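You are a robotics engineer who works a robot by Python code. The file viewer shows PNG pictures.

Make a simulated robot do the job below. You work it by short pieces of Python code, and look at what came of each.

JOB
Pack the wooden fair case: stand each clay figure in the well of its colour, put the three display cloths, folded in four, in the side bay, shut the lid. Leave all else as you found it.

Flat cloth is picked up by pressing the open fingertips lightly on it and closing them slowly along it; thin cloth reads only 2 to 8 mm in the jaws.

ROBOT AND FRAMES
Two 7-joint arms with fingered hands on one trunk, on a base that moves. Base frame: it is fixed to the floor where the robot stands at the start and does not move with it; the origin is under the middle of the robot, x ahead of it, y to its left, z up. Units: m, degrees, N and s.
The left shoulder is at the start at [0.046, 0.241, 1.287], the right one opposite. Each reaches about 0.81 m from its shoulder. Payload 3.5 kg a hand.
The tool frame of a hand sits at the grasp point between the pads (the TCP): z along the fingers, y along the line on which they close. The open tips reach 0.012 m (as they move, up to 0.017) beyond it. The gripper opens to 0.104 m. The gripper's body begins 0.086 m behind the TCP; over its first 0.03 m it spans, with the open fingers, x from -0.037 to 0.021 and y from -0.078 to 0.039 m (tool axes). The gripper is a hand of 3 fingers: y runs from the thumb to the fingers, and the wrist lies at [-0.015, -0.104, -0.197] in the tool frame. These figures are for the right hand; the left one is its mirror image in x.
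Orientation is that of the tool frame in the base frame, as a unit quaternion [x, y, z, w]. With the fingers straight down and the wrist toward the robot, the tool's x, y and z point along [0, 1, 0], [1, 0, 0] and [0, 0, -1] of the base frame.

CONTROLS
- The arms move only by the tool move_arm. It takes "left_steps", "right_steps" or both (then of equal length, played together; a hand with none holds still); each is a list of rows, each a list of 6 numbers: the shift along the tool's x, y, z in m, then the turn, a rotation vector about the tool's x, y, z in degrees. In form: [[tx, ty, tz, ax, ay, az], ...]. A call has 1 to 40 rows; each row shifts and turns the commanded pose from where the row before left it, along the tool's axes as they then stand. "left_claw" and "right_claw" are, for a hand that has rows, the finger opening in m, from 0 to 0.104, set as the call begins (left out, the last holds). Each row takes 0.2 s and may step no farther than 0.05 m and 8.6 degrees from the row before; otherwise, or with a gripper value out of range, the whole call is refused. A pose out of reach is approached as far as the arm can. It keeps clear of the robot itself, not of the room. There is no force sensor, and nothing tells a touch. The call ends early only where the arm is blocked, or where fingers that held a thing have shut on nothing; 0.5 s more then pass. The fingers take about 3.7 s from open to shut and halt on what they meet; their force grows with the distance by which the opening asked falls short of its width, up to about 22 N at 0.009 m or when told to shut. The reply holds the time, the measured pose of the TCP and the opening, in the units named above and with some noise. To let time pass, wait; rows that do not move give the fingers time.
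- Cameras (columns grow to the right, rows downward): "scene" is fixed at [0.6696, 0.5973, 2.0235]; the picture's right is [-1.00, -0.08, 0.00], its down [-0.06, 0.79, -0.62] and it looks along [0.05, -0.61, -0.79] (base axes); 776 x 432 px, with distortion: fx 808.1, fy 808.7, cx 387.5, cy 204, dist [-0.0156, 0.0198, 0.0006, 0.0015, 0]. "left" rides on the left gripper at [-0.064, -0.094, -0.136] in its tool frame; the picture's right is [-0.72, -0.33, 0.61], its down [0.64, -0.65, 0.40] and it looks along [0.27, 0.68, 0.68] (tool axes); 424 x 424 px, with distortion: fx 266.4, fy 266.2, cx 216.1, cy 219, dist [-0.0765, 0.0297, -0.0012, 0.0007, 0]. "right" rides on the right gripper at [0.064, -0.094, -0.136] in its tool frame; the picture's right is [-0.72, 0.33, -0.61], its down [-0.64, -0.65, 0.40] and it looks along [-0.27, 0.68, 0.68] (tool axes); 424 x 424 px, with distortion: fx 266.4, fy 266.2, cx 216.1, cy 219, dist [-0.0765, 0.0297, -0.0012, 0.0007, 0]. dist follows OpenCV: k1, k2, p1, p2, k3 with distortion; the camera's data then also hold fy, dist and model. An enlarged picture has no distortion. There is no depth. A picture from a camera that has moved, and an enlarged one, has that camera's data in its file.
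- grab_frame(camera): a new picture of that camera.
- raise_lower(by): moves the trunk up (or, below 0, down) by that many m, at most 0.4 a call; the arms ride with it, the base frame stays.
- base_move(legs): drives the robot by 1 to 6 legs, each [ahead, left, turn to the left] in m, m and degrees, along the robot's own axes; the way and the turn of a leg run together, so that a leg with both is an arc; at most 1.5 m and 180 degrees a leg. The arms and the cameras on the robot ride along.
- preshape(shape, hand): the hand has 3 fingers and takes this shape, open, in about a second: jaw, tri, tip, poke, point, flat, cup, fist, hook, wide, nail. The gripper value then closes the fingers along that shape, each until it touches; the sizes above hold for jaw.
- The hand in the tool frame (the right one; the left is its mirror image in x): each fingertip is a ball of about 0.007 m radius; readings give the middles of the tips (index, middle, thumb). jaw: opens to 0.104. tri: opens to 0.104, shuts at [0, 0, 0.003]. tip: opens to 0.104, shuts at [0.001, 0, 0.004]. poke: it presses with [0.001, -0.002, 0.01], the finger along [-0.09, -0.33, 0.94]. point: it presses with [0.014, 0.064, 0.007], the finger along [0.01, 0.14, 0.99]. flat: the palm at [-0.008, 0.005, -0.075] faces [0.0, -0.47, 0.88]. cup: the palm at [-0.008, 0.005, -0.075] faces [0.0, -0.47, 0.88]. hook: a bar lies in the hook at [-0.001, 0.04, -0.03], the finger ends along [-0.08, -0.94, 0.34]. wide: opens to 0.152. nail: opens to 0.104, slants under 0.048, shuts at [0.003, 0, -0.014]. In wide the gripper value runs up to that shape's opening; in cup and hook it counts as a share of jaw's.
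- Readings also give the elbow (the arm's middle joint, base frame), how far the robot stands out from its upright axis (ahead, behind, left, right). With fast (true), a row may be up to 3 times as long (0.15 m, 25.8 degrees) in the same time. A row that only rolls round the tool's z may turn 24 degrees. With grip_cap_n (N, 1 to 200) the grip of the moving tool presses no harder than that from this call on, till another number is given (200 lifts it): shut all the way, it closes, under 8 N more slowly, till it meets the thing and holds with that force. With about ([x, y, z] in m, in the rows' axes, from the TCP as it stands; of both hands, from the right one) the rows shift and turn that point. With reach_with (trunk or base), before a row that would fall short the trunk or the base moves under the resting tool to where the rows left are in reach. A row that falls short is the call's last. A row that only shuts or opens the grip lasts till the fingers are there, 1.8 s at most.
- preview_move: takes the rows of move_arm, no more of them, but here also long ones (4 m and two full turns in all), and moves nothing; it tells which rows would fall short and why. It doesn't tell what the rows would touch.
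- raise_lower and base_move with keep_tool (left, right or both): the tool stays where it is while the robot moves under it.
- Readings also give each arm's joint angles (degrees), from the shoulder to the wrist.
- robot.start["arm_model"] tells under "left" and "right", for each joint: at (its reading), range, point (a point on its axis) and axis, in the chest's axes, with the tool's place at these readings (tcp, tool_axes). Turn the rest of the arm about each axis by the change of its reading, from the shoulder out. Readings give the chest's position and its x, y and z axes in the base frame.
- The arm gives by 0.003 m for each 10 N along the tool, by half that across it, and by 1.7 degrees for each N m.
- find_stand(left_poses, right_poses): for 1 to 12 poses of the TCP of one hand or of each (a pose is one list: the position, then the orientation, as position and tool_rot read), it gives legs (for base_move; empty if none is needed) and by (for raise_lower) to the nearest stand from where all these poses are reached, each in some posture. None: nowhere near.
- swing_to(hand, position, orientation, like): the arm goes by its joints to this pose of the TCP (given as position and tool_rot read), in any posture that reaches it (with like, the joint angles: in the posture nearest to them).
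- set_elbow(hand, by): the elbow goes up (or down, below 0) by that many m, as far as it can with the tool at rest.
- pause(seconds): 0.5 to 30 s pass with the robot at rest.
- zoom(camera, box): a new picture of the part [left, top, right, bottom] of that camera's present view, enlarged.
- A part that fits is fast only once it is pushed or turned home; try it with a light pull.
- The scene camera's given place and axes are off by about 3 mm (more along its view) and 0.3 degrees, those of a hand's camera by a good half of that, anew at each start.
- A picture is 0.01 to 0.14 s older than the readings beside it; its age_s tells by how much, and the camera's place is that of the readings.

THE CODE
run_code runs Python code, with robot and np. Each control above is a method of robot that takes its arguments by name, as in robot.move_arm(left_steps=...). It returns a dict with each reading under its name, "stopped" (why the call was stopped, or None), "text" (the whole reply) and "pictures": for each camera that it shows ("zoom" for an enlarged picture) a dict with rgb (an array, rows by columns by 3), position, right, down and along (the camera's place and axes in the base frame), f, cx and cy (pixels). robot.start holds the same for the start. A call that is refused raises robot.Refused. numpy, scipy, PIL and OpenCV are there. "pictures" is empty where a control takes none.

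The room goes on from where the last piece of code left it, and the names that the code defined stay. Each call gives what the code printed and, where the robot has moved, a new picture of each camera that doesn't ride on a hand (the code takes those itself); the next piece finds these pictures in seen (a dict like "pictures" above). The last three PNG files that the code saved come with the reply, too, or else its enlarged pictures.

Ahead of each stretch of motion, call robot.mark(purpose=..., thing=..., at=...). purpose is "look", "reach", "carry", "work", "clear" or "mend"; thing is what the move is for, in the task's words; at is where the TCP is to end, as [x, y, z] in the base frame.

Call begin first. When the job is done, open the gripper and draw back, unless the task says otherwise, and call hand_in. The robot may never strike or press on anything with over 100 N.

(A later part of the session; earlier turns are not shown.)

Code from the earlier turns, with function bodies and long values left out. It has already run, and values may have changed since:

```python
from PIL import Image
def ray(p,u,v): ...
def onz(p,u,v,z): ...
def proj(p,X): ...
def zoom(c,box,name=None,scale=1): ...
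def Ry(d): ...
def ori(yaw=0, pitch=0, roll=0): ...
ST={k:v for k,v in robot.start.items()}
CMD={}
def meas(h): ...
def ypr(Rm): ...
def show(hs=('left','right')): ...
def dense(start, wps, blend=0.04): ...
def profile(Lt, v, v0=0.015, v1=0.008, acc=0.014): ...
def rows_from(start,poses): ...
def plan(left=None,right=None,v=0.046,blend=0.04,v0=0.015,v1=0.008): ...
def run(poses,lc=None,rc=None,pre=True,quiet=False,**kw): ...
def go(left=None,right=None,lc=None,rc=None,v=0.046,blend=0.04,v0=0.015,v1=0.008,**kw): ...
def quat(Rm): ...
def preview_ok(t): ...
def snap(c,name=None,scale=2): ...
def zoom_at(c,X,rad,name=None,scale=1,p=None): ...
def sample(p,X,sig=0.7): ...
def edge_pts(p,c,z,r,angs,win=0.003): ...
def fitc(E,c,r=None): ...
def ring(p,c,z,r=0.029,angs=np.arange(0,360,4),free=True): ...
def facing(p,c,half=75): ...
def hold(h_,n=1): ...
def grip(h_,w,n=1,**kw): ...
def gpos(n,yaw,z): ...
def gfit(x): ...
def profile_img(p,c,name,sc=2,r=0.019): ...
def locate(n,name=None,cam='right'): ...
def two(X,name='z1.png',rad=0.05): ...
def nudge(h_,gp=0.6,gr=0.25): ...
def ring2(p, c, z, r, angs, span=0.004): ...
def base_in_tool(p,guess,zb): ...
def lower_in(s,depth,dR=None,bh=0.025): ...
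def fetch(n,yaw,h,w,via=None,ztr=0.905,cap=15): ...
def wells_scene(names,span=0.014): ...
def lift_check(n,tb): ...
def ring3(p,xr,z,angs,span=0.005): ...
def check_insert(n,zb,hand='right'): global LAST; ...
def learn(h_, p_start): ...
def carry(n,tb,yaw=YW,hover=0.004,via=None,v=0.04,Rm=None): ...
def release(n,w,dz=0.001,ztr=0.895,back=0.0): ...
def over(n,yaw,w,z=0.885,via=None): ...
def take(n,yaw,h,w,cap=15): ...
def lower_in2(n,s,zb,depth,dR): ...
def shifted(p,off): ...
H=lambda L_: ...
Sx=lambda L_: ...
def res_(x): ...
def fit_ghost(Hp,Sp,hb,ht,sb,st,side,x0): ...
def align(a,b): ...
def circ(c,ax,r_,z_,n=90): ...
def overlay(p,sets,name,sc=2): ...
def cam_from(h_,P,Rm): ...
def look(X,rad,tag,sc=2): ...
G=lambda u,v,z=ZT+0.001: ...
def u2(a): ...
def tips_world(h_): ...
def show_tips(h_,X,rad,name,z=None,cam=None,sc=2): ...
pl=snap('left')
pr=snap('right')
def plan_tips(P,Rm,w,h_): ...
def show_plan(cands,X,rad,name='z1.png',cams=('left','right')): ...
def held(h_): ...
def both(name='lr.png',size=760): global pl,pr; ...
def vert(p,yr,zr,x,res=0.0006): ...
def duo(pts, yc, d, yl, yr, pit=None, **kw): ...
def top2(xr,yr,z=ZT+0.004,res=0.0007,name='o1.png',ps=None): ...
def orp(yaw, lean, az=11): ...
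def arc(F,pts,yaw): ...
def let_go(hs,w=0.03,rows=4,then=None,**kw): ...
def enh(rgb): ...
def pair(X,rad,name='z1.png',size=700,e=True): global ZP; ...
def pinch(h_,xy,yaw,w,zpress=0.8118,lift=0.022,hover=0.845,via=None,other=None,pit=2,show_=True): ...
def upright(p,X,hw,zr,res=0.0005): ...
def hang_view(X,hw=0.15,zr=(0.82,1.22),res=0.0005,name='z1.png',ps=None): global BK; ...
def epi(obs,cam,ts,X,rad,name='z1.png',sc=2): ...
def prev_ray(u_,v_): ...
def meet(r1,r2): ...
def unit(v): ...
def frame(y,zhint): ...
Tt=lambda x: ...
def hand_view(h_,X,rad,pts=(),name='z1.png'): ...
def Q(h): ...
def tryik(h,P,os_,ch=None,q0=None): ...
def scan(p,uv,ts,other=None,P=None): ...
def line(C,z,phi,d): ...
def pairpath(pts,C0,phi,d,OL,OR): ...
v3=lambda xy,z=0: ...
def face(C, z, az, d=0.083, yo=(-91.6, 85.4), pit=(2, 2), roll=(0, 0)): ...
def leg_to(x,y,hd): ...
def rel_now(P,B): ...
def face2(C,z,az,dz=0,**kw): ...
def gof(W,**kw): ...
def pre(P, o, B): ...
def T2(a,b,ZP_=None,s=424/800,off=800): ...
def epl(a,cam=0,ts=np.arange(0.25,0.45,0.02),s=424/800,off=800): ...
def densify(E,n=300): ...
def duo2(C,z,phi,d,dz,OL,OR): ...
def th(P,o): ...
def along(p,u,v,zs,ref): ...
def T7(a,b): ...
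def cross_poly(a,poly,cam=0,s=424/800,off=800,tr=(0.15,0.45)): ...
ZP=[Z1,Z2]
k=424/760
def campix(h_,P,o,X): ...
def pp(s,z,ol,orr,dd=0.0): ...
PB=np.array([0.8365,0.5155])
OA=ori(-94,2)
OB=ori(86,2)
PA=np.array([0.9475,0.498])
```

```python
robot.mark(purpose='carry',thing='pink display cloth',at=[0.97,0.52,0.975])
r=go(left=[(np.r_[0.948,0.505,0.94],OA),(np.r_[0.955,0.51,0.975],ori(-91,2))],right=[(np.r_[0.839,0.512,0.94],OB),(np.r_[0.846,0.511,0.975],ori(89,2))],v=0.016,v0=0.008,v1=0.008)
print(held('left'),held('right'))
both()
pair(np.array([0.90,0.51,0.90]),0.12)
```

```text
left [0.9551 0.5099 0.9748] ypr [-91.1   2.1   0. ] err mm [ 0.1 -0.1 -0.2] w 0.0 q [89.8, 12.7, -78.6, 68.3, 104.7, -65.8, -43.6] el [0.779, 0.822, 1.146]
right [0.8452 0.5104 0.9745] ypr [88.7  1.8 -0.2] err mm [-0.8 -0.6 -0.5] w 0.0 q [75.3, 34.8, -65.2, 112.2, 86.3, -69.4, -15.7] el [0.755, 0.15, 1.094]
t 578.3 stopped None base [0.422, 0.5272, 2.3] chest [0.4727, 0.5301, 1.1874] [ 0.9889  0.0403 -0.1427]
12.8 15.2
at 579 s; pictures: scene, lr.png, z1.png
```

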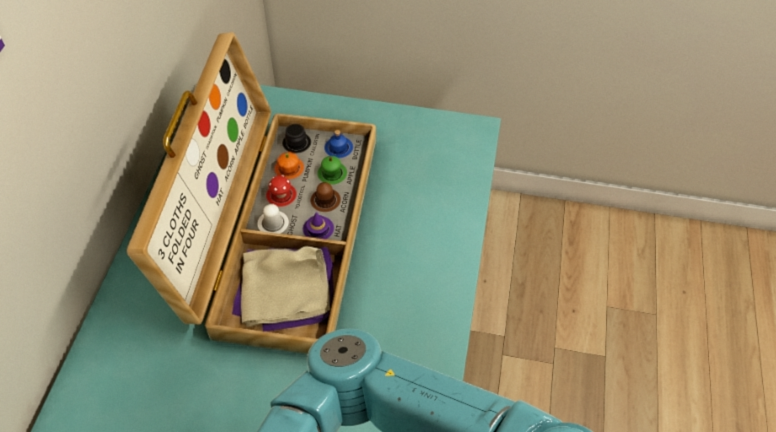

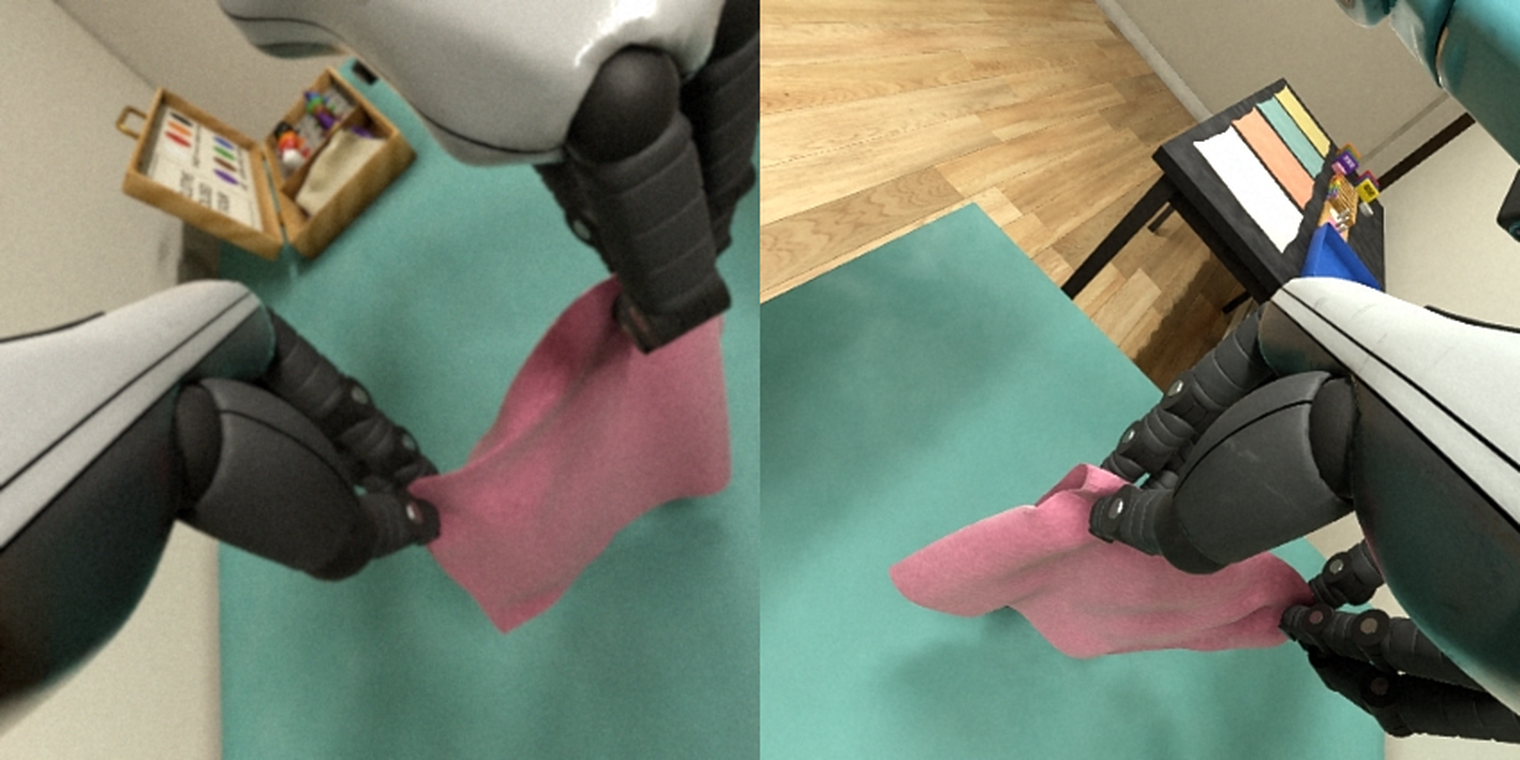

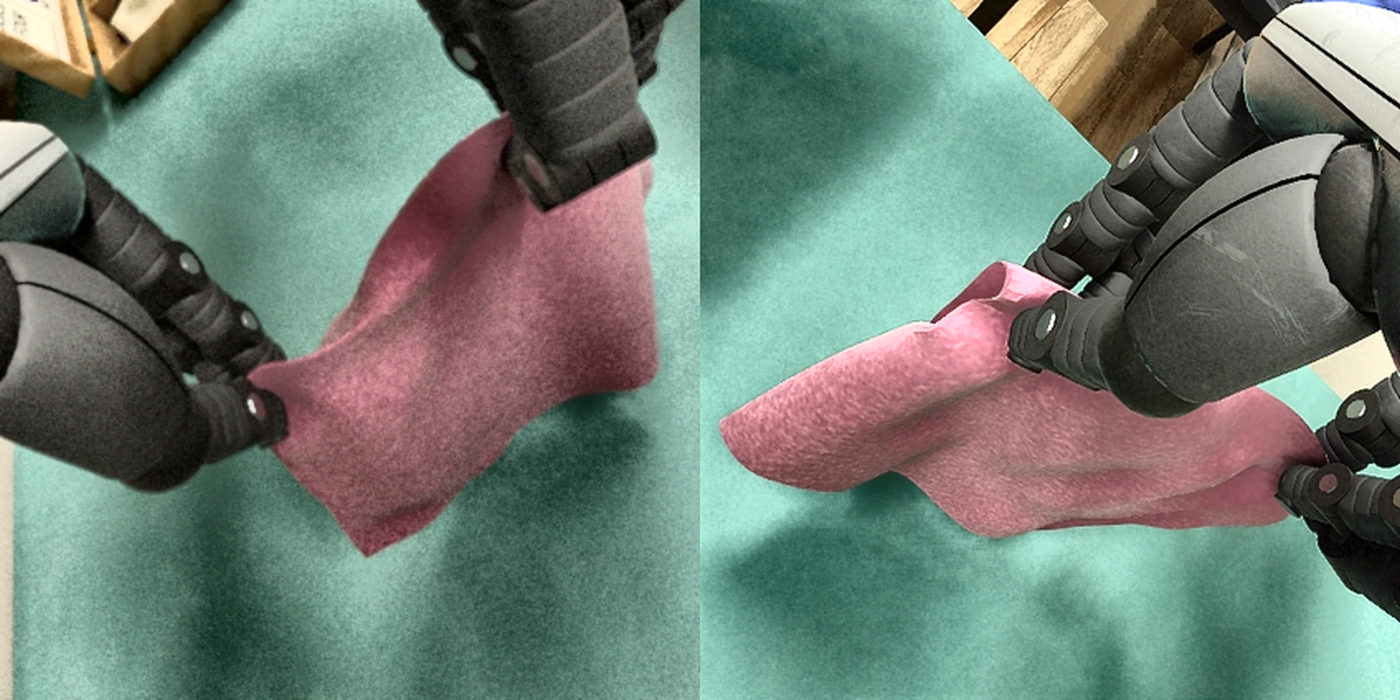

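```python
PRt=meas('right')[0]; PLt=meas('left')[0]
print('+y open corner'); along(pl,505*k,632*k,(0.86,0.845,0.83),PLt)
print('+y tube end'); along(pl,728*k,487*k,(0.87,0.855,0.84),PRt)
print('+y mid bottom'); along(pl,610*k,540*k,(0.86,0.845,0.83),PRt)
print('-y tube end'); along(pr,(892-760)*k,572*k,(0.87,0.855,0.84),PRt)
print('-y open corner'); along(pr,(1085-760)*k,657*k,(0.87,0.855,0.84),PLt)
print('-y mid bottom'); along(pr,(1008-760)*k,606*k,(0.86,0.845,0.83),PLt)
dv=PLt-PRt; print(np.linalg.norm(dv[:2]),np.degrees(np.arctan2(dv[1],dv[0])))
```

```text
+y open corner
   [0.991 0.535 0.86 ] dist 0.123
   [0.997 0.53  0.845] dist 0.138
   [1.003 0.526 0.83 ] dist 0.153
+y tube end
   [0.865 0.541 0.87 ] dist 0.111
   [0.863 0.536 0.855] dist 0.124
   [0.862 0.532 0.84 ] dist 0.137
+y mid bottom
   [0.92  0.527 0.86 ] dist 0.138
   [0.922 0.522 0.845] dist 0.151
   [0.923 0.517 0.83 ] dist 0.164
-y tube end
   [0.804 0.471 0.87 ] dist 0.119
   [0.806 0.475 0.855] dist 0.131
   [0.808 0.479 0.84 ] dist 0.143
-y open corner
   [0.91  0.483 0.87 ] dist 0.117
   [0.918 0.488 0.855] dist 0.127
   [0.927 0.492 0.84 ] dist 0.139
-y mid bottom
   [0.863 0.488 0.86 ] dist 0.149
   [0.868 0.493 0.845] dist 0.157
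   [0.873 0.497 0.83 ] dist 0.167
0.10990113739174859 -0.26067053776397053
at 579 s; pictures: none, as the robot has not moved
```

```python
L0=CMD['left']; R0_=CMD['right']
def tilt(a,PLn):
    Rm=Ry(-a); PLn=np.array(PLn,float)
    return (PLn,Rm@L0[1]),(PLn+Rm@(R0_[0]-L0[0]),Rm@R0_[1])
for a,P in ((20,[0.96,0.52,1.01]),(38,[0.96,0.53,1.04]),(38,[0.99,0.53,1.04])):
    l,r_=tilt(a,P); tryik('left',l[0],[l[1]]); tryik('right',r_[0],[r_[1]])
```

```text
l [0.96 0.52 1.01] [-91.1   1.6  20. ] [ 92.  22. -79.  90.  87. -56. -33.] e 0.0 m 45 el [0.77 0.87 1.16]
r [0.858 0.521 0.973] [ 88.9   2.4 -20. ] [ 73.  36. -67. 124.  63. -66. -11.] e 0.0 m 20 el [0.75 0.15 1.08]
l [0.96 0.53 1.04] [-91.3   1.2  38. ] [ 88.  27. -74. 106.  64. -55. -26.] e 0.0 m 38 el [0.76 0.9  1.14]
r [0.874 0.531 0.973] [ 88.7   2.8 -38. ] [ 67.  34. -68. 130.  39. -66. -11.] e 0.0 m 14 el [0.74 0.15 1.06]
l [0.99 0.53 1.04] [-91.3   1.2  38. ] [ 90.  25. -76.  98.  68. -52. -32.] e 0.0 m 46 el [0.76 0.89 1.15]
r [0.904 0.531 0.973] [ 88.7   2.8 -38. ] [ 69.  34. -68. 124.  43. -62. -15.] e 0.0 m 20 el [0.74 0.15 1.06]
at 579 s; pictures: none, as the robot has not moved
```

```python
robot.mark(purpose='mend',thing='pink display cloth',at=[0.894,0.53,0.968])
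r=gof([tilt(19,[0.968,0.52,1.005]),tilt(38,[0.98,0.53,1.035])],v=0.02,v0=0.008,v1=0.006)
both('a.png')
grip('right',0.045,n=3,quiet=True)
robot.pause(seconds=1.0)
print(held('left'),ST['right_gripper_width'])
both()
pair(np.array([0.92,0.53,0.95]),0.13)
```

```text
left [0.9798 0.5301 1.0347] ypr [-91.1   0.9  37.9] err mm [-0.2  0.1 -0.3] w 0.0 q [95.1, 27.0, -83.5, 101.3, 68.2, -47.3, -25.8] el [0.759, 0.894, 1.172]
right [0.8937 0.53   0.9673] ypr [ 88.4   3.1 -38.1] err mm [-0.4 -1.  -0.6] w 0.0 q [69.8, 35.4, -71.4, 126.1, 40.3, -60.8, -11.2] el [0.743, 0.148, 1.068]
t 582.1 stopped None base [0.422, 0.5272, 2.3] chest [0.4728, 0.53, 1.1871] [ 0.9889  0.0403 -0.143 ]
held 12.8 15.2
12.8 0.0446
at 586 s; pictures: scene, a.png, lr.png, z1.png
```

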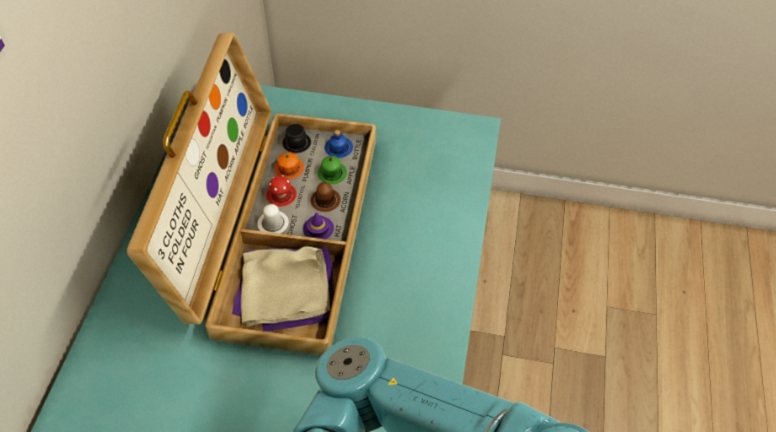

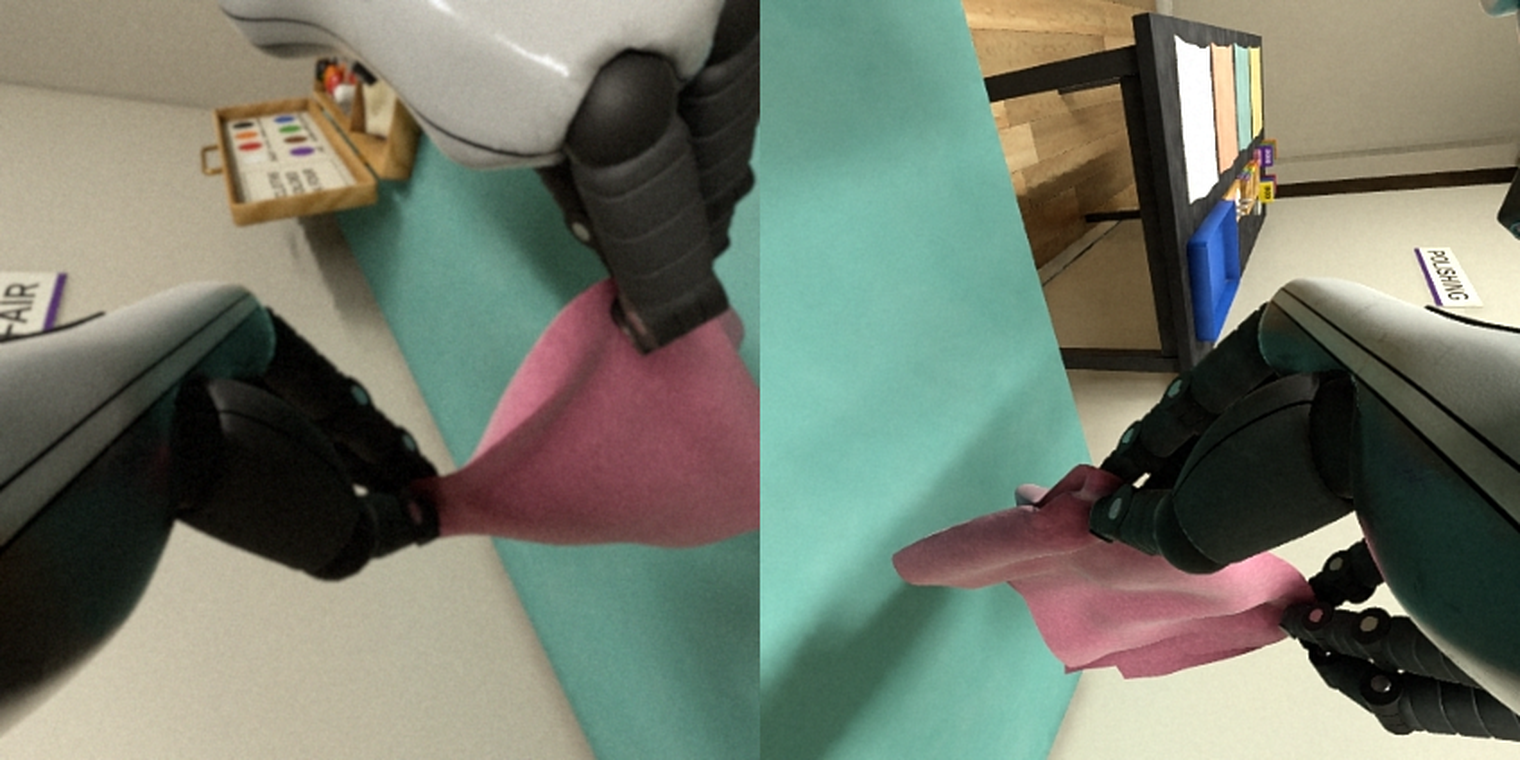

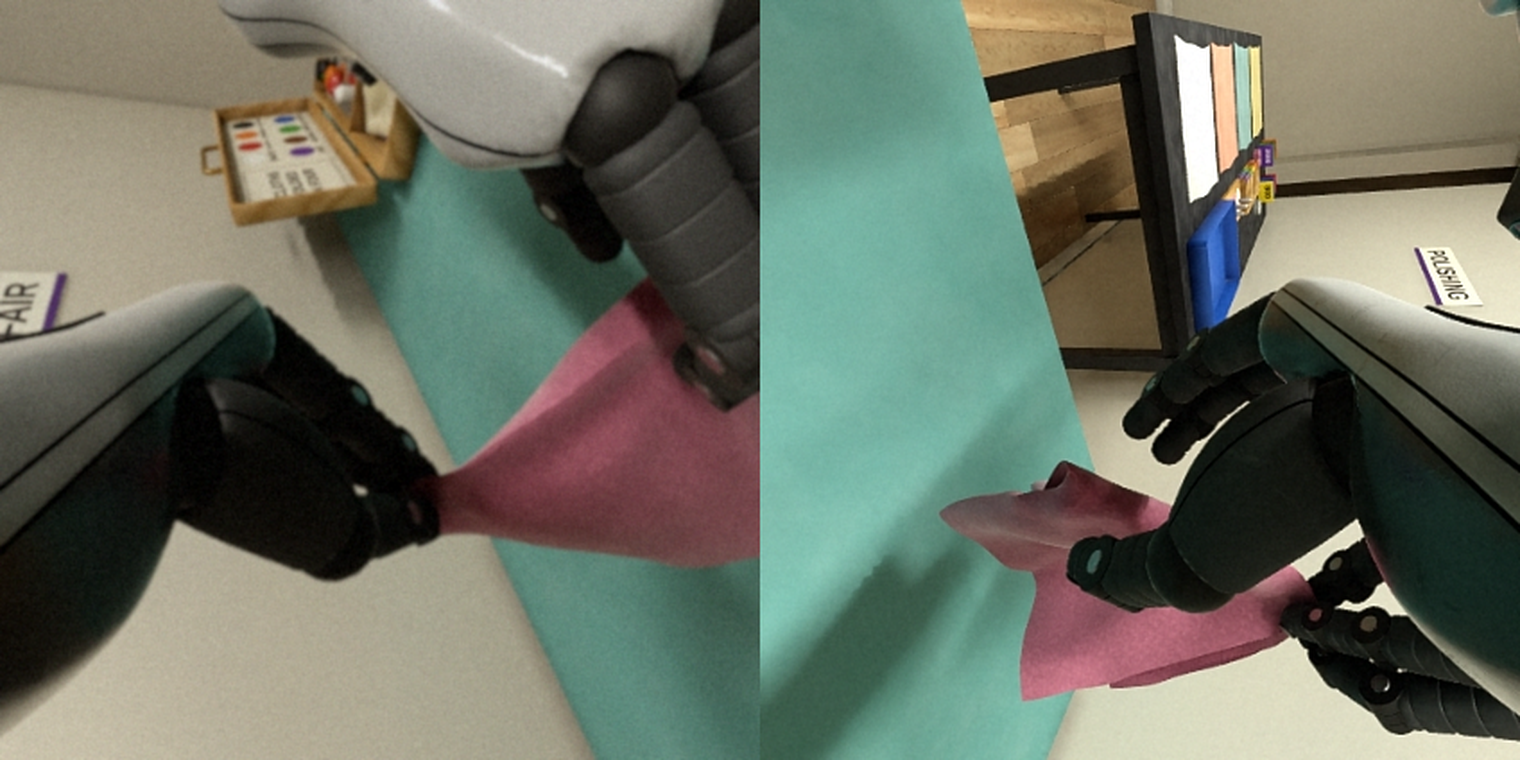

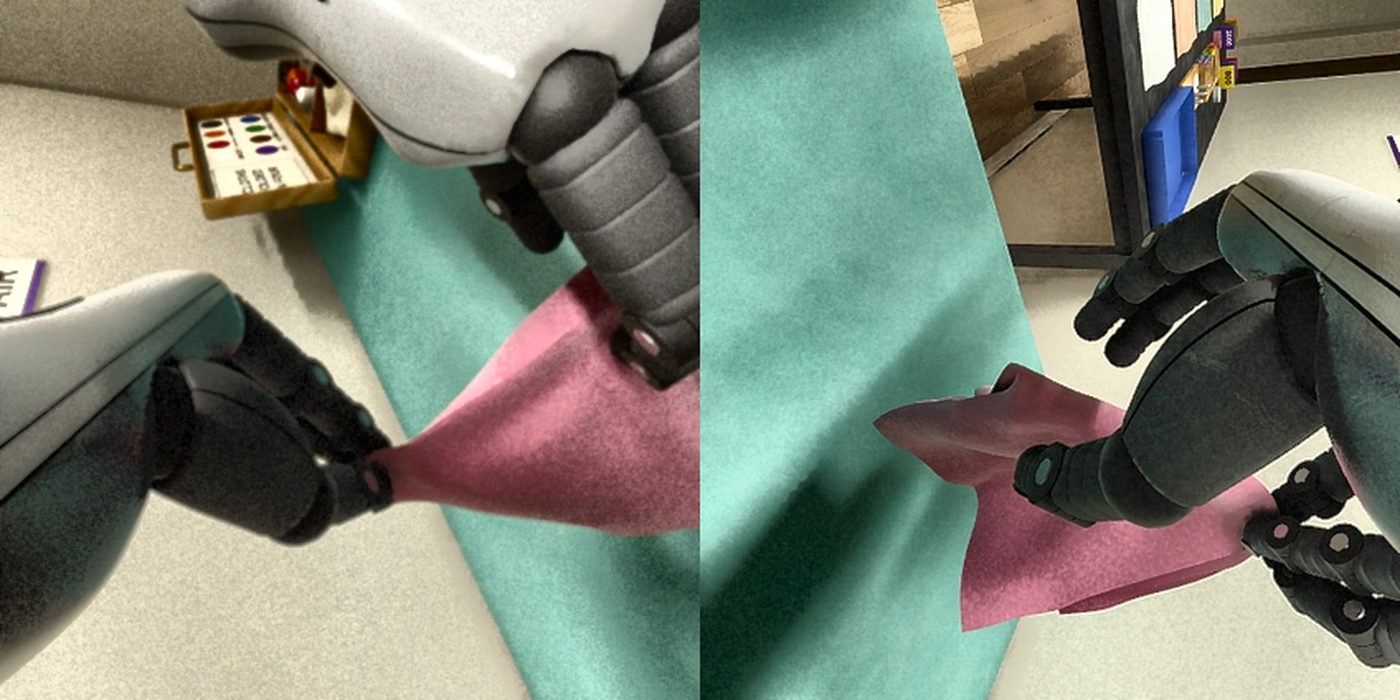

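```python
PLt=meas('left')[0]; PRt=meas('right')[0]
def alongy(p,u,v,ys,ref):
    o,d=ray(p,u,v)
    for y in ys:
        X=o+(y-o[1])/d[1]*d; print('  ',X.round(3),'dist',round(np.linalg.norm(X-ref),3))
print('-y open corner'); alongy(pr,(1023-760)*k,699*k,(0.49,0.505,0.52,0.535),PLt)
print('2nd corner'); alongy(pr,(1112-760)*k,687*k,(0.52,0.535,0.55,0.565,0.58),PLt)
print('-y tube end'); alongy(pr,(940-760)*k,514*k,(0.505,0.52,0.535,0.55),PLt)
print('arch'); alongy(pr,(1062-760)*k,461*k,(0.52,0.53,0.54),PLt)
print('+y tube bit'); alongy(pr,(1038-760)*k,485*k,(0.54,0.555,0.57),PLt)
print('+y open edge (left cam)'); 
for uv in [(560,545),(700,566),(758,558)]: alongy(pl,uv[0]*k,uv[1]*k,(0.54,0.56),PLt)
print(pl['position'],pr['position'])
z=zoom_at('right',np.array([0.94,0.53,0.91]),0.10)
Image.fromarray(enh(z['rgb'])).resize((900,900),Image.LANCZOS).save('z2.png'); Z3=z
```

```text
-y open corner
   [1.085 0.49  0.862] dist 0.206
   [1.17  0.505 0.818] dist 0.29
   [1.255 0.52  0.774] dist 0.38
   [1.341 0.535 0.729] dist 0.473
2nd corner
   [1.119 0.52  0.906] dist 0.19
   [1.181 0.535 0.884] dist 0.251
   [1.243 0.55  0.863] dist 0.315
   [1.304 0.565 0.841] dist 0.379
   [1.366 0.58  0.82 ] dist 0.445
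-y tube end
   [0.892 0.505 0.898] dist 0.165
   [0.919 0.52  0.87 ] dist 0.176
   [0.947 0.535 0.843] dist 0.195
   [0.974 0.55  0.815] dist 0.221
arch
   [0.869 0.52  0.952] dist 0.138
   [0.882 0.53  0.943] dist 0.134
   [0.895 0.54  0.934] dist 0.132
+y tube bit
   [0.914 0.54  0.915] dist 0.137
   [0.935 0.555 0.899] dist 0.145
   [0.957 0.57  0.883] dist 0.159
+y open edge (left cam)
   [1.032 0.54  0.944] dist 0.105
   [0.991 0.56  0.98 ] dist 0.064
   [1.121 0.54  0.762] dist 0.307
   [1.06  0.56  0.838] dist 0.215
   [1.147 0.54  0.663] dist 0.408
   [1.08  0.56  0.761] dist 0.293
[0.8484 0.6295 1.1026] [0.7592 0.4328 1.0305]
at 586 s; pictures: z2.png
```

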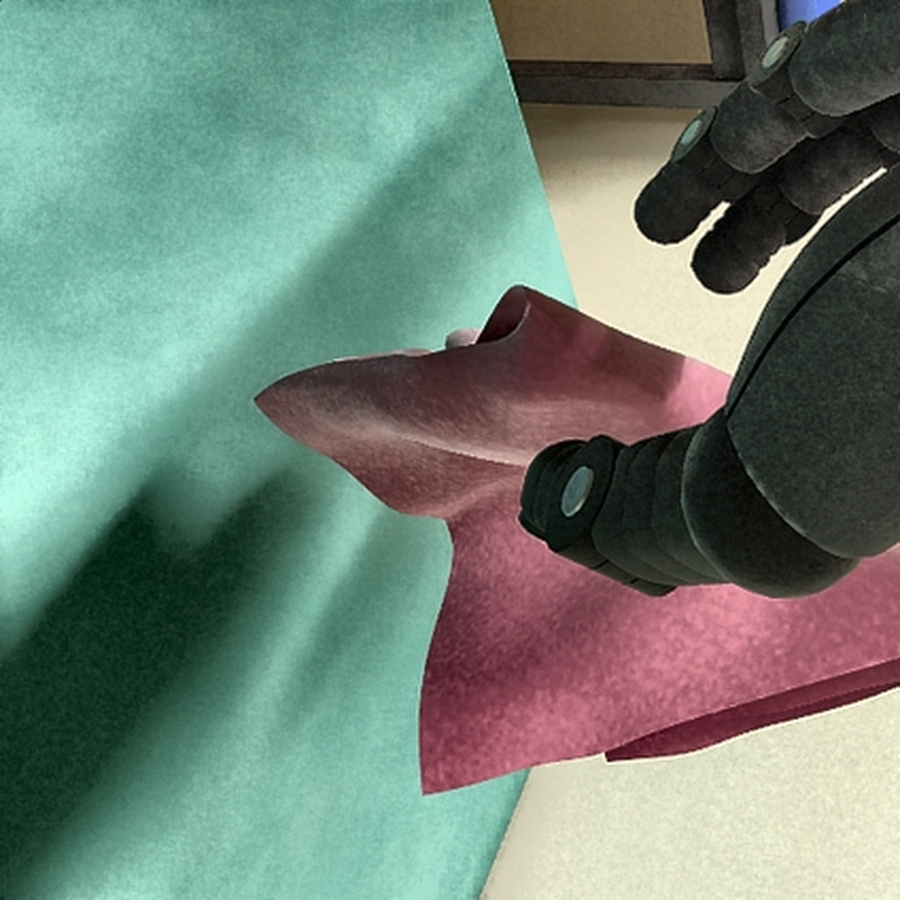

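```python
Er=[(1012,363),(1060,385),(1122,410),(1190,445),(1255,477),(1270,492)]
for a in [(590,268),(560,287),(525,320),(490,365),(440,415)]: print(a,cross_poly(a,Er,s=424/700,off=700,tr=(0.1,0.3)))
print(tips_world('right'))
```

```text
(590, 268) [([0.8948, 0.5298, 0.9704], [1090.0, 397.0])]
(560, 287) [([0.9016, 0.5307, 0.9803], [1122.0, 410.0])]
(525, 320) [([0.913, 0.5331, 0.991], [1157.0, 428.0])]
(490, 365) [([0.9282, 0.5377, 1.0018], [1192.0, 445.0])]
(440, 415) [([0.9463, 0.5418, 1.0177], [1237.0, 469.0])]
[[0.8908 0.559  0.9615]
 [0.9046 0.5579 0.9722]
 [0.8961 0.4983 0.9629]]
at 586 s; pictures: none, as the robot has not moved
```

```python
ORg=ori(90,2,-44)
r=go(right=[(np.r_[0.902,0.529,0.954],ORg)],v=0.008,v0=0.005,v1=0.004)
grip('right',0.0,grip_cap_n=22,quiet=True)
if ST['right_gripper_width']>0.012: grip('right',0.0,quiet=True)
print(held('left'),held('right'))
both('a.png')
robot.mark(purpose='carry',thing='pink display cloth',at=[0.97,0.53,0.985])
Wl=[(np.r_[0.975,0.53,1.01],ori(-91,1.5,19)),(np.r_[0.965,0.53,0.98],ori(-91,2,-2))]
Wr=[(np.r_[0.874,0.53,0.967],ori(89.5,2,-22)),(np.r_[0.856,0.531,0.98],ori(89,2,0))]
r=go(left=Wl,right=Wr,v=0.016,v0=0.006,v1=0.006)
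robot.pause(seconds=0.6)
print(held('left'),held('right'))
both()
pair(np.array([0.91,0.53,0.91]),0.12)
```

```text
right [0.9018 0.5283 0.9534] ypr [ 89.8   2.3 -43.9] err mm [-0.2 -0.7 -0.6] w 0.0446 q [66.7, 36.1, -73.3, 126.3, 31.6, -57.8, -12.8] el [0.734, 0.144, 1.055]
t 587.1 stopped None base [0.422, 0.5272, 2.3] chest [0.4728, 0.5301, 1.1871] [ 0.9889  0.0403 -0.143 ]
12.8 15.3
left [0.9653 0.5302 0.9798] ypr [-90.8   2.   -2. ] err mm [ 0.3  0.2 -0.2] w 0.0 q [90.5, 13.2, -77.8, 63.8, 107.8, -69.4, -47.1] el [0.779, 0.825, 1.15]
right [0.8553 0.53   0.98  ] ypr [89.2  2.1 -0.2] err mm [-0.7 -1.   0. ] w 0.0 q [77.1, 30.8, -65.8, 108.0, 86.4, -69.6, -16.0] el [0.766, 0.169, 1.097]
t 593.8 stopped None base [0.422, 0.5273, 2.3] chest [0.4728, 0.5302, 1.187] [ 0.9889  0.0403 -0.143 ]
12.8 15.6
at 595 s; pictures: scene, a.png, lr.png, z1.png
```

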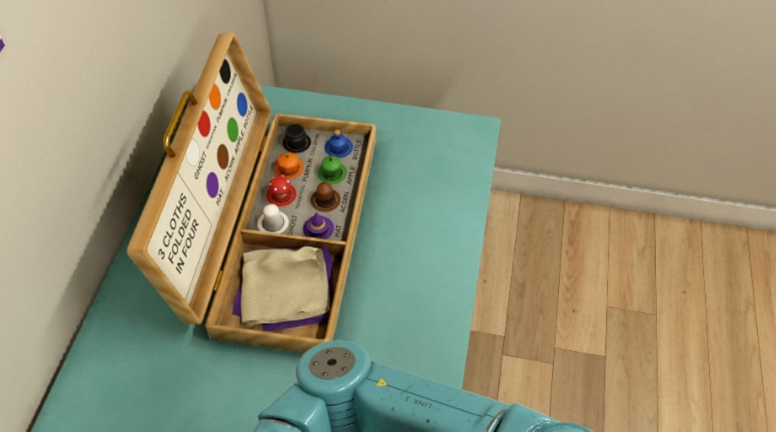

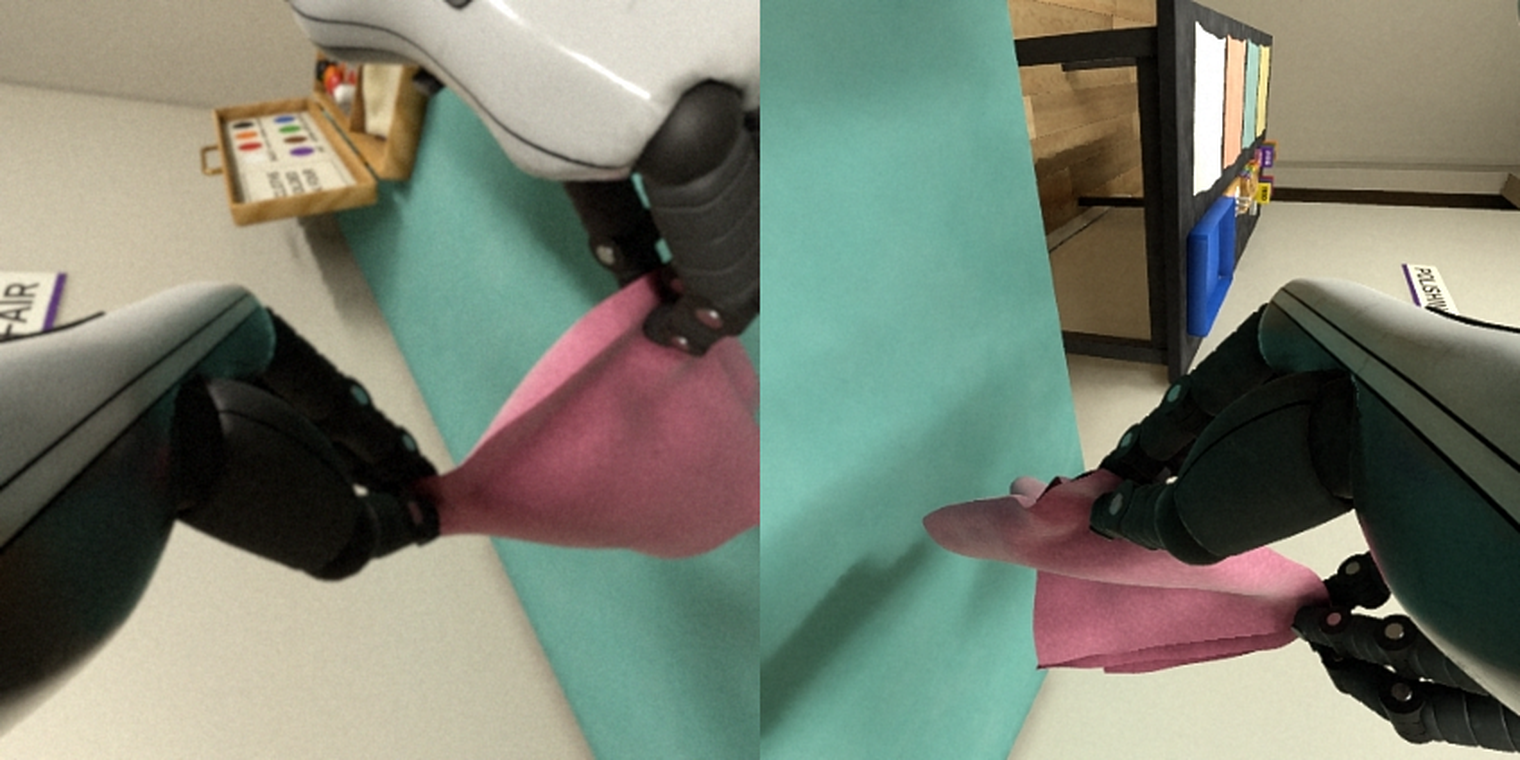

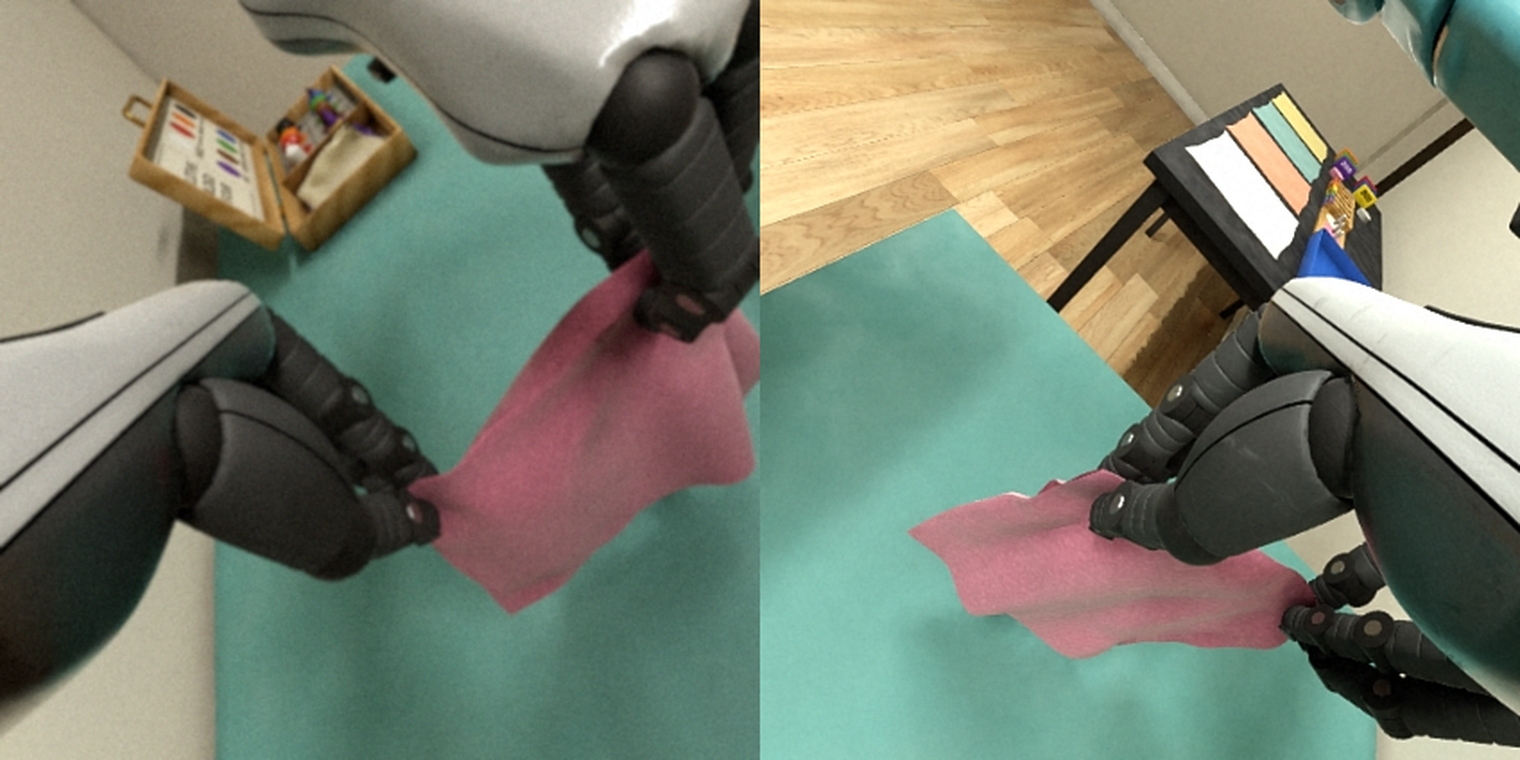

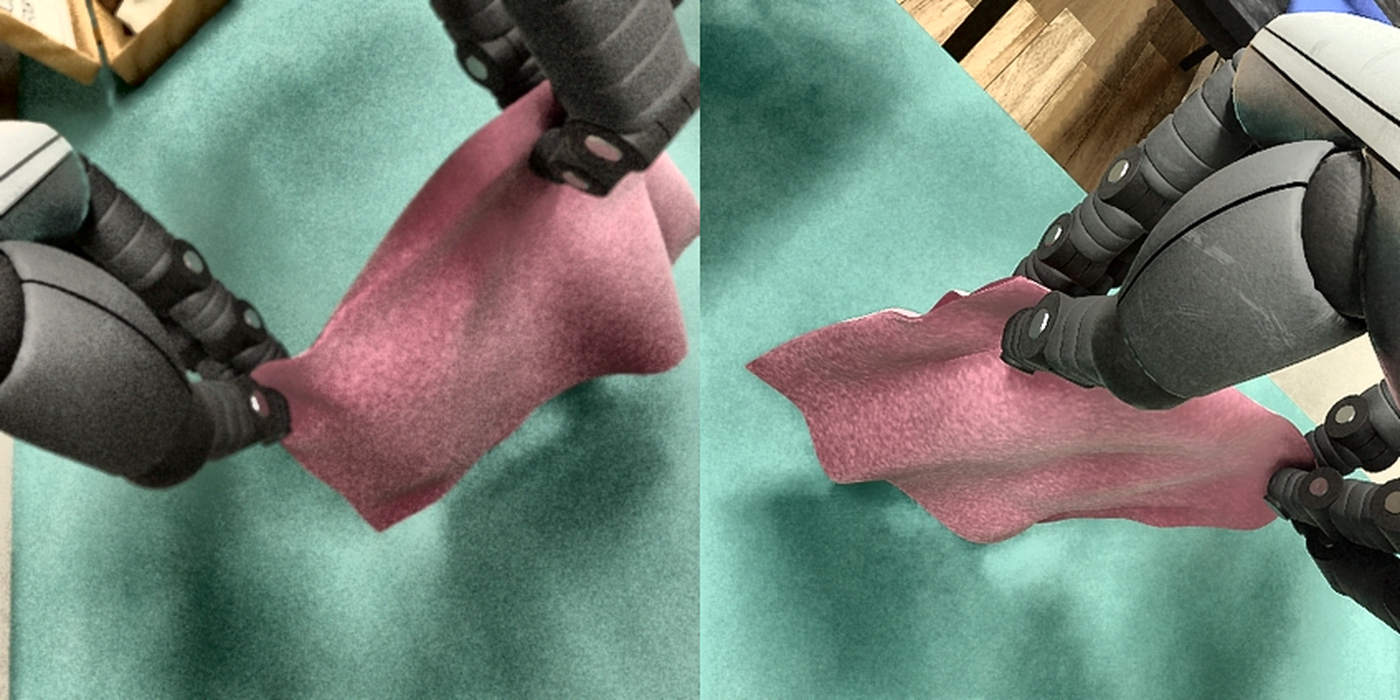

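```python
PRt=meas('right')[0]; PLt=meas('left')[0]
print('+y open corner'); along(pl,512*k,614*k,(0.865,0.85,0.835),PLt)
print('+y tube end'); along(pl,752*k,472*k,(0.875,0.86,0.845),PRt)
print('-y tube end'); along(pr,(908-760)*k,531*k,(0.875,0.86,0.845),PRt)
print('-y lobe'); along(pr,(972-760)*k,614*k,(0.86,0.845),PRt)
print('-y lobe2'); along(pr,(1078-760)*k,658*k,(0.875,0.86,0.845),PLt)
zl=zoom('left',[330,150,424,300],'z2.png',1.0)
print(PLt,PRt)
```

```text
+y open corner
   [0.989 0.55  0.865] dist 0.119
   [0.994 0.546 0.85 ] dist 0.134
   [0.999 0.541 0.835] dist 0.149
+y tube end
   [0.86  0.56  0.875] dist 0.109
   [0.857 0.556 0.86 ] dist 0.123
   [0.854 0.552 0.845] dist 0.137
-y tube end
   [0.809 0.509 0.875] dist 0.116
   [0.811 0.514 0.86 ] dist 0.129
   [0.812 0.519 0.845] dist 0.142
-y lobe
   [0.86  0.498 0.86 ] dist 0.124
   [0.864 0.501 0.845] dist 0.138
-y lobe2
   [0.916 0.502 0.875] dist 0.119
   [0.924 0.506 0.86 ] dist 0.129
   [0.932 0.51  0.845] dist 0.14
[0.9653 0.5302 0.9798] [0.8553 0.53   0.98  ]
at 595 s; pictures: z2.png
```

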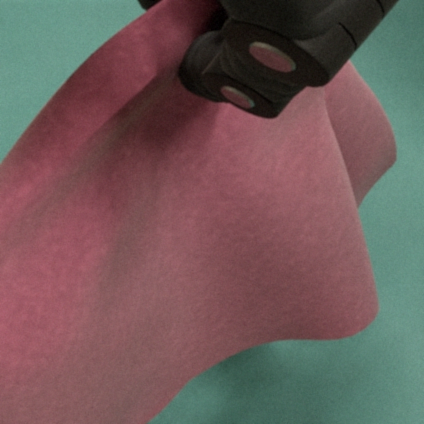

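```python
pair(np.array([0.835,0.535,0.89]),0.075,size=800)
print(ZP[0]['position'],ZP[1]['position'])
```

```text
[0.907  0.6299 1.1155] [0.7887 0.4323 1.1117]
at 595 s; pictures: z1.png
```

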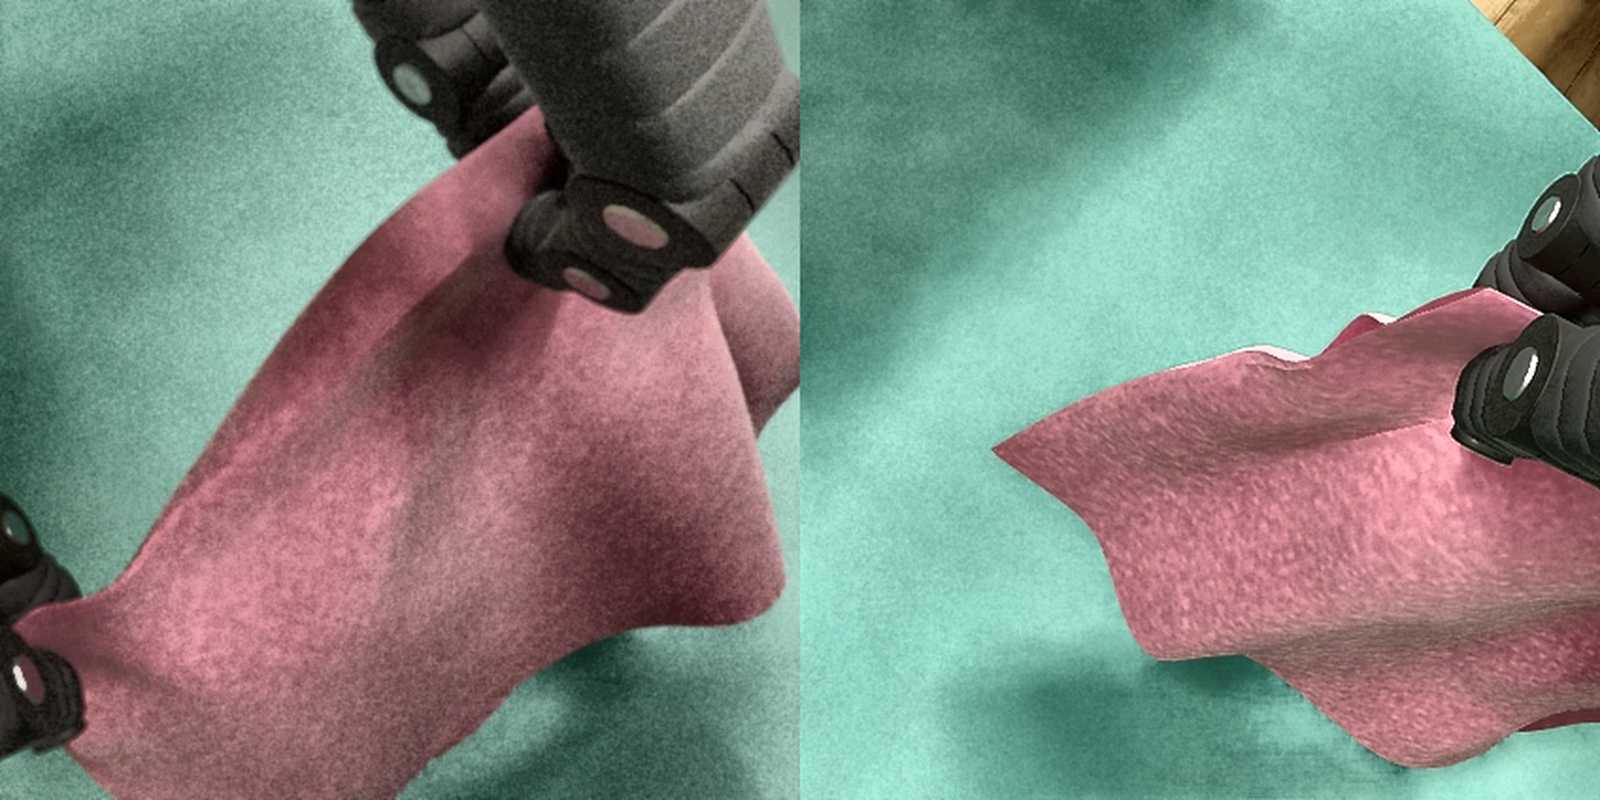

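```python
s=424/800
o,d=ray(ZP[1],(992-800)*s,449*s)
for z in (0.90,0.89,0.88,0.87,0.86,0.85,0.84,0.83):
    X=onz(ZP[1],(992-800)*s,449*s,z); print(X.round(3),proj(zl,X)[0].round(0),(proj(ZP[0],X)[0]/s).round(0),round(np.linalg.norm(X-PRt),3))
print()
for uv in [(1170,372),(1260,347),(1370,315)]:
  for z in (0.95,0.93,0.91,0.89,0.87,0.85):
    X=onz(ZP[1],(uv[0]-800)*s,uv[1]*s,z); print(uv,X.round(3),proj(zl,X)[0].round(0))
zz=zoom('left',[374,170,424,290],'z2.png',2.0)
```

```text
[0.807 0.501 0.9  ] [352.  31.] [749. 191.] 0.098
[0.808 0.504 0.89 ] [362.  58.] [763. 229.] 0.105
[0.809 0.507 0.88 ] [371.  84.] [776. 266.] 0.113
[0.81  0.511 0.87 ] [380. 109.] [788. 301.] 0.121
[0.811 0.514 0.86 ] [389. 133.] [801. 335.] 0.129
[0.811 0.517 0.85 ] [397. 156.] [812. 367.] 0.138
[0.812 0.52  0.84 ] [405. 179.] [823. 398.] 0.147
[0.813 0.523 0.83 ] [413. 200.] [834. 429.] 0.156

(1170, 372) [0.816 0.506 0.95 ] [318. -57.]
(1170, 372) [0.819 0.515 0.93 ] [345.  19.]
(1170, 372) [0.822 0.524 0.91 ] [370.  89.]
(1170, 372) [0.826 0.533 0.89 ] [394. 154.]
(1170, 372) [0.829 0.542 0.87 ] [415. 214.]
(1170, 372) [0.832 0.551 0.85 ] [435. 270.]
(1260, 347) [0.825 0.517 0.95 ] [322. -13.]
(1260, 347) [0.829 0.527 0.93 ] [350.  70.]
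(1260, 347) [0.834 0.537 0.91 ] [377. 146.]
(1260, 347) [0.838 0.548 0.89 ] [401. 217.]
(1260, 347) [0.843 0.558 0.87 ] [424. 283.]
(1260, 347) [0.847 0.569 0.85 ] [445. 345.]
(1370, 315) [0.837 0.532 0.95 ] [329.  56.]
(1370, 315) [0.843 0.544 0.93 ] [359. 149.]
(1370, 315) [0.849 0.557 0.91 ] [388. 235.]
(1370, 315) [0.855 0.569 0.89 ] [414. 316.]
(1370, 315) [0.861 0.582 0.87 ] [439. 392.]
(1370, 315) [0.867 0.594 0.85 ] [463. 463.]
at 595 s; pictures: z2.png
```

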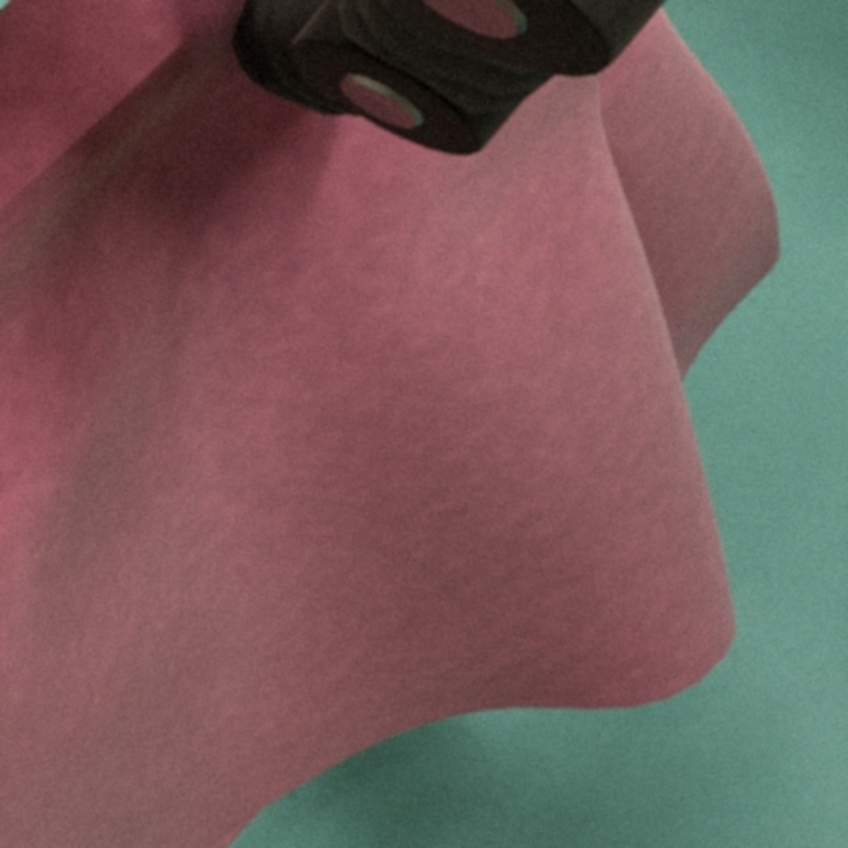

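```python
for xr in (0.80,0.76):
  for rl in (15,25,35):
    tryik('right',[xr,0.53,1.02],[(89,2,rl)]); tryik('left',[xr+0.085,0.53,0.95],[(-91,2,-rl)])
```

```text
r [0.8  0.53 1.02] (89, 2, 15) [ 79.  30. -63. 109. 100. -75.  -7.] e 0.0 m 35 el [0.77 0.17 1.11]
l [0.885 0.53  0.95 ] (-91, 2, -15) [ 86.  18. -80.  77. 112. -70. -36.] e 0.0 m 41 el [0.77 0.85 1.12]
r [0.8  0.53 1.02] (89, 2, 25) [ 77.  28. -62. 102. 107. -79.  -9.] e 0.0 m 36 el [0.77 0.18 1.1 ]
l [0.885 0.53  0.95 ] (-91, 2, -25) [ 85.  13. -78.  65. 118. -78. -39.] e 0.0 m 36 el [0.77 0.83 1.12]
r [0.8  0.53 1.02] (89, 2, 35) [ 76.  26. -61.  94. 113. -82.  -9.] e 0.0 m 33 el [0.77 0.19 1.09]
l [0.885 0.53  0.95 ] (-91, 2, -35) [ 83.   7. -77.  50. 122. -87. -41.] e 0.0 m 28 el [0.78 0.79 1.11]
r [0.76 0.53 1.02] (89, 2, 15) [ 78.  32. -64. 119.  98. -73.   1.] e 0.0 m 25 el [0.77 0.16 1.11]
l [0.845 0.53  0.95 ] (-91, 2, -15) [ 85.  23. -81.  90. 109. -65. -29.] e 0.0 m 46 el [0.76 0.88 1.12]
r [0.76 0.53 1.02] (89, 2, 25) [ 77.  31. -63. 112. 106. -75.  -2.] e 0.0 m 32 el [0.77 0.17 1.1 ]
l [0.845 0.53  0.95 ] (-91, 2, -25) [ 84.  19. -80.  80. 117. -72. -31.] e 0.0 m 42 el [0.77 0.86 1.12]
r [0.76 0.53 1.02] (89, 2, 35) [ 74.  29. -62. 105. 113. -78.  -3.] e 0.0 m 37 el [0.76 0.18 1.08]
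l [0.845 0.53  0.95 ] (-91, 2, -35) [ 82.  15. -79.  68. 123. -80. -33.] e 0.0 m 35 el [0.77 0.83 1.11]
at 595 s; pictures: none, as the robot has not moved
```

```python
robot.mark(purpose='mend',thing='pink display cloth',at=[0.877,0.53,0.962])
Wl=[(np.r_[0.925,0.53,0.972],ori(-91,2,-18)),(np.r_[0.877,0.53,0.963],ori(-91,2,-35))]
Wr=[(np.r_[0.822,0.531,1.007],ori(89,2,17)),(np.r_[0.791,0.531,1.03],ori(89,2,33))]
r=go(left=Wl,right=Wr,v=0.018,v0=0.007,v1=0.006)
both('a.png')
grip('left',0.05,n=3,quiet=True)
robot.pause(seconds=1.0)
print(held('right'),ST['left_gripper_width'])
both()
pair(np.array([0.82,0.53,0.94]),0.13,size=800)
```

```text
left [0.8762 0.5294 0.9625] ypr [-90.9   2.1 -35.3] err mm [-0.8 -0.6 -0.5] w 0.0 q [84.1, 9.3, -77.1, 55.2, 123.1, -86.1, -37.8] el [0.7761, 0.804, 1.118]
right [0.7903 0.5302 1.0298] ypr [89.1  1.9 33.1] err mm [-0.7 -0.8 -0.2] w 0.0 q [76.5, 26.6, -60.8, 98.0, 112.7, -81.4, -7.1] el [0.773, 0.189, 1.094]
t 597.5 stopped None base [0.422, 0.5272, 2.3] chest [0.4727, 0.5301, 1.1875] [ 0.989   0.0403 -0.1426]
15.5 0.0497
at 601 s; pictures: scene, a.png, lr.png, z1.png
```

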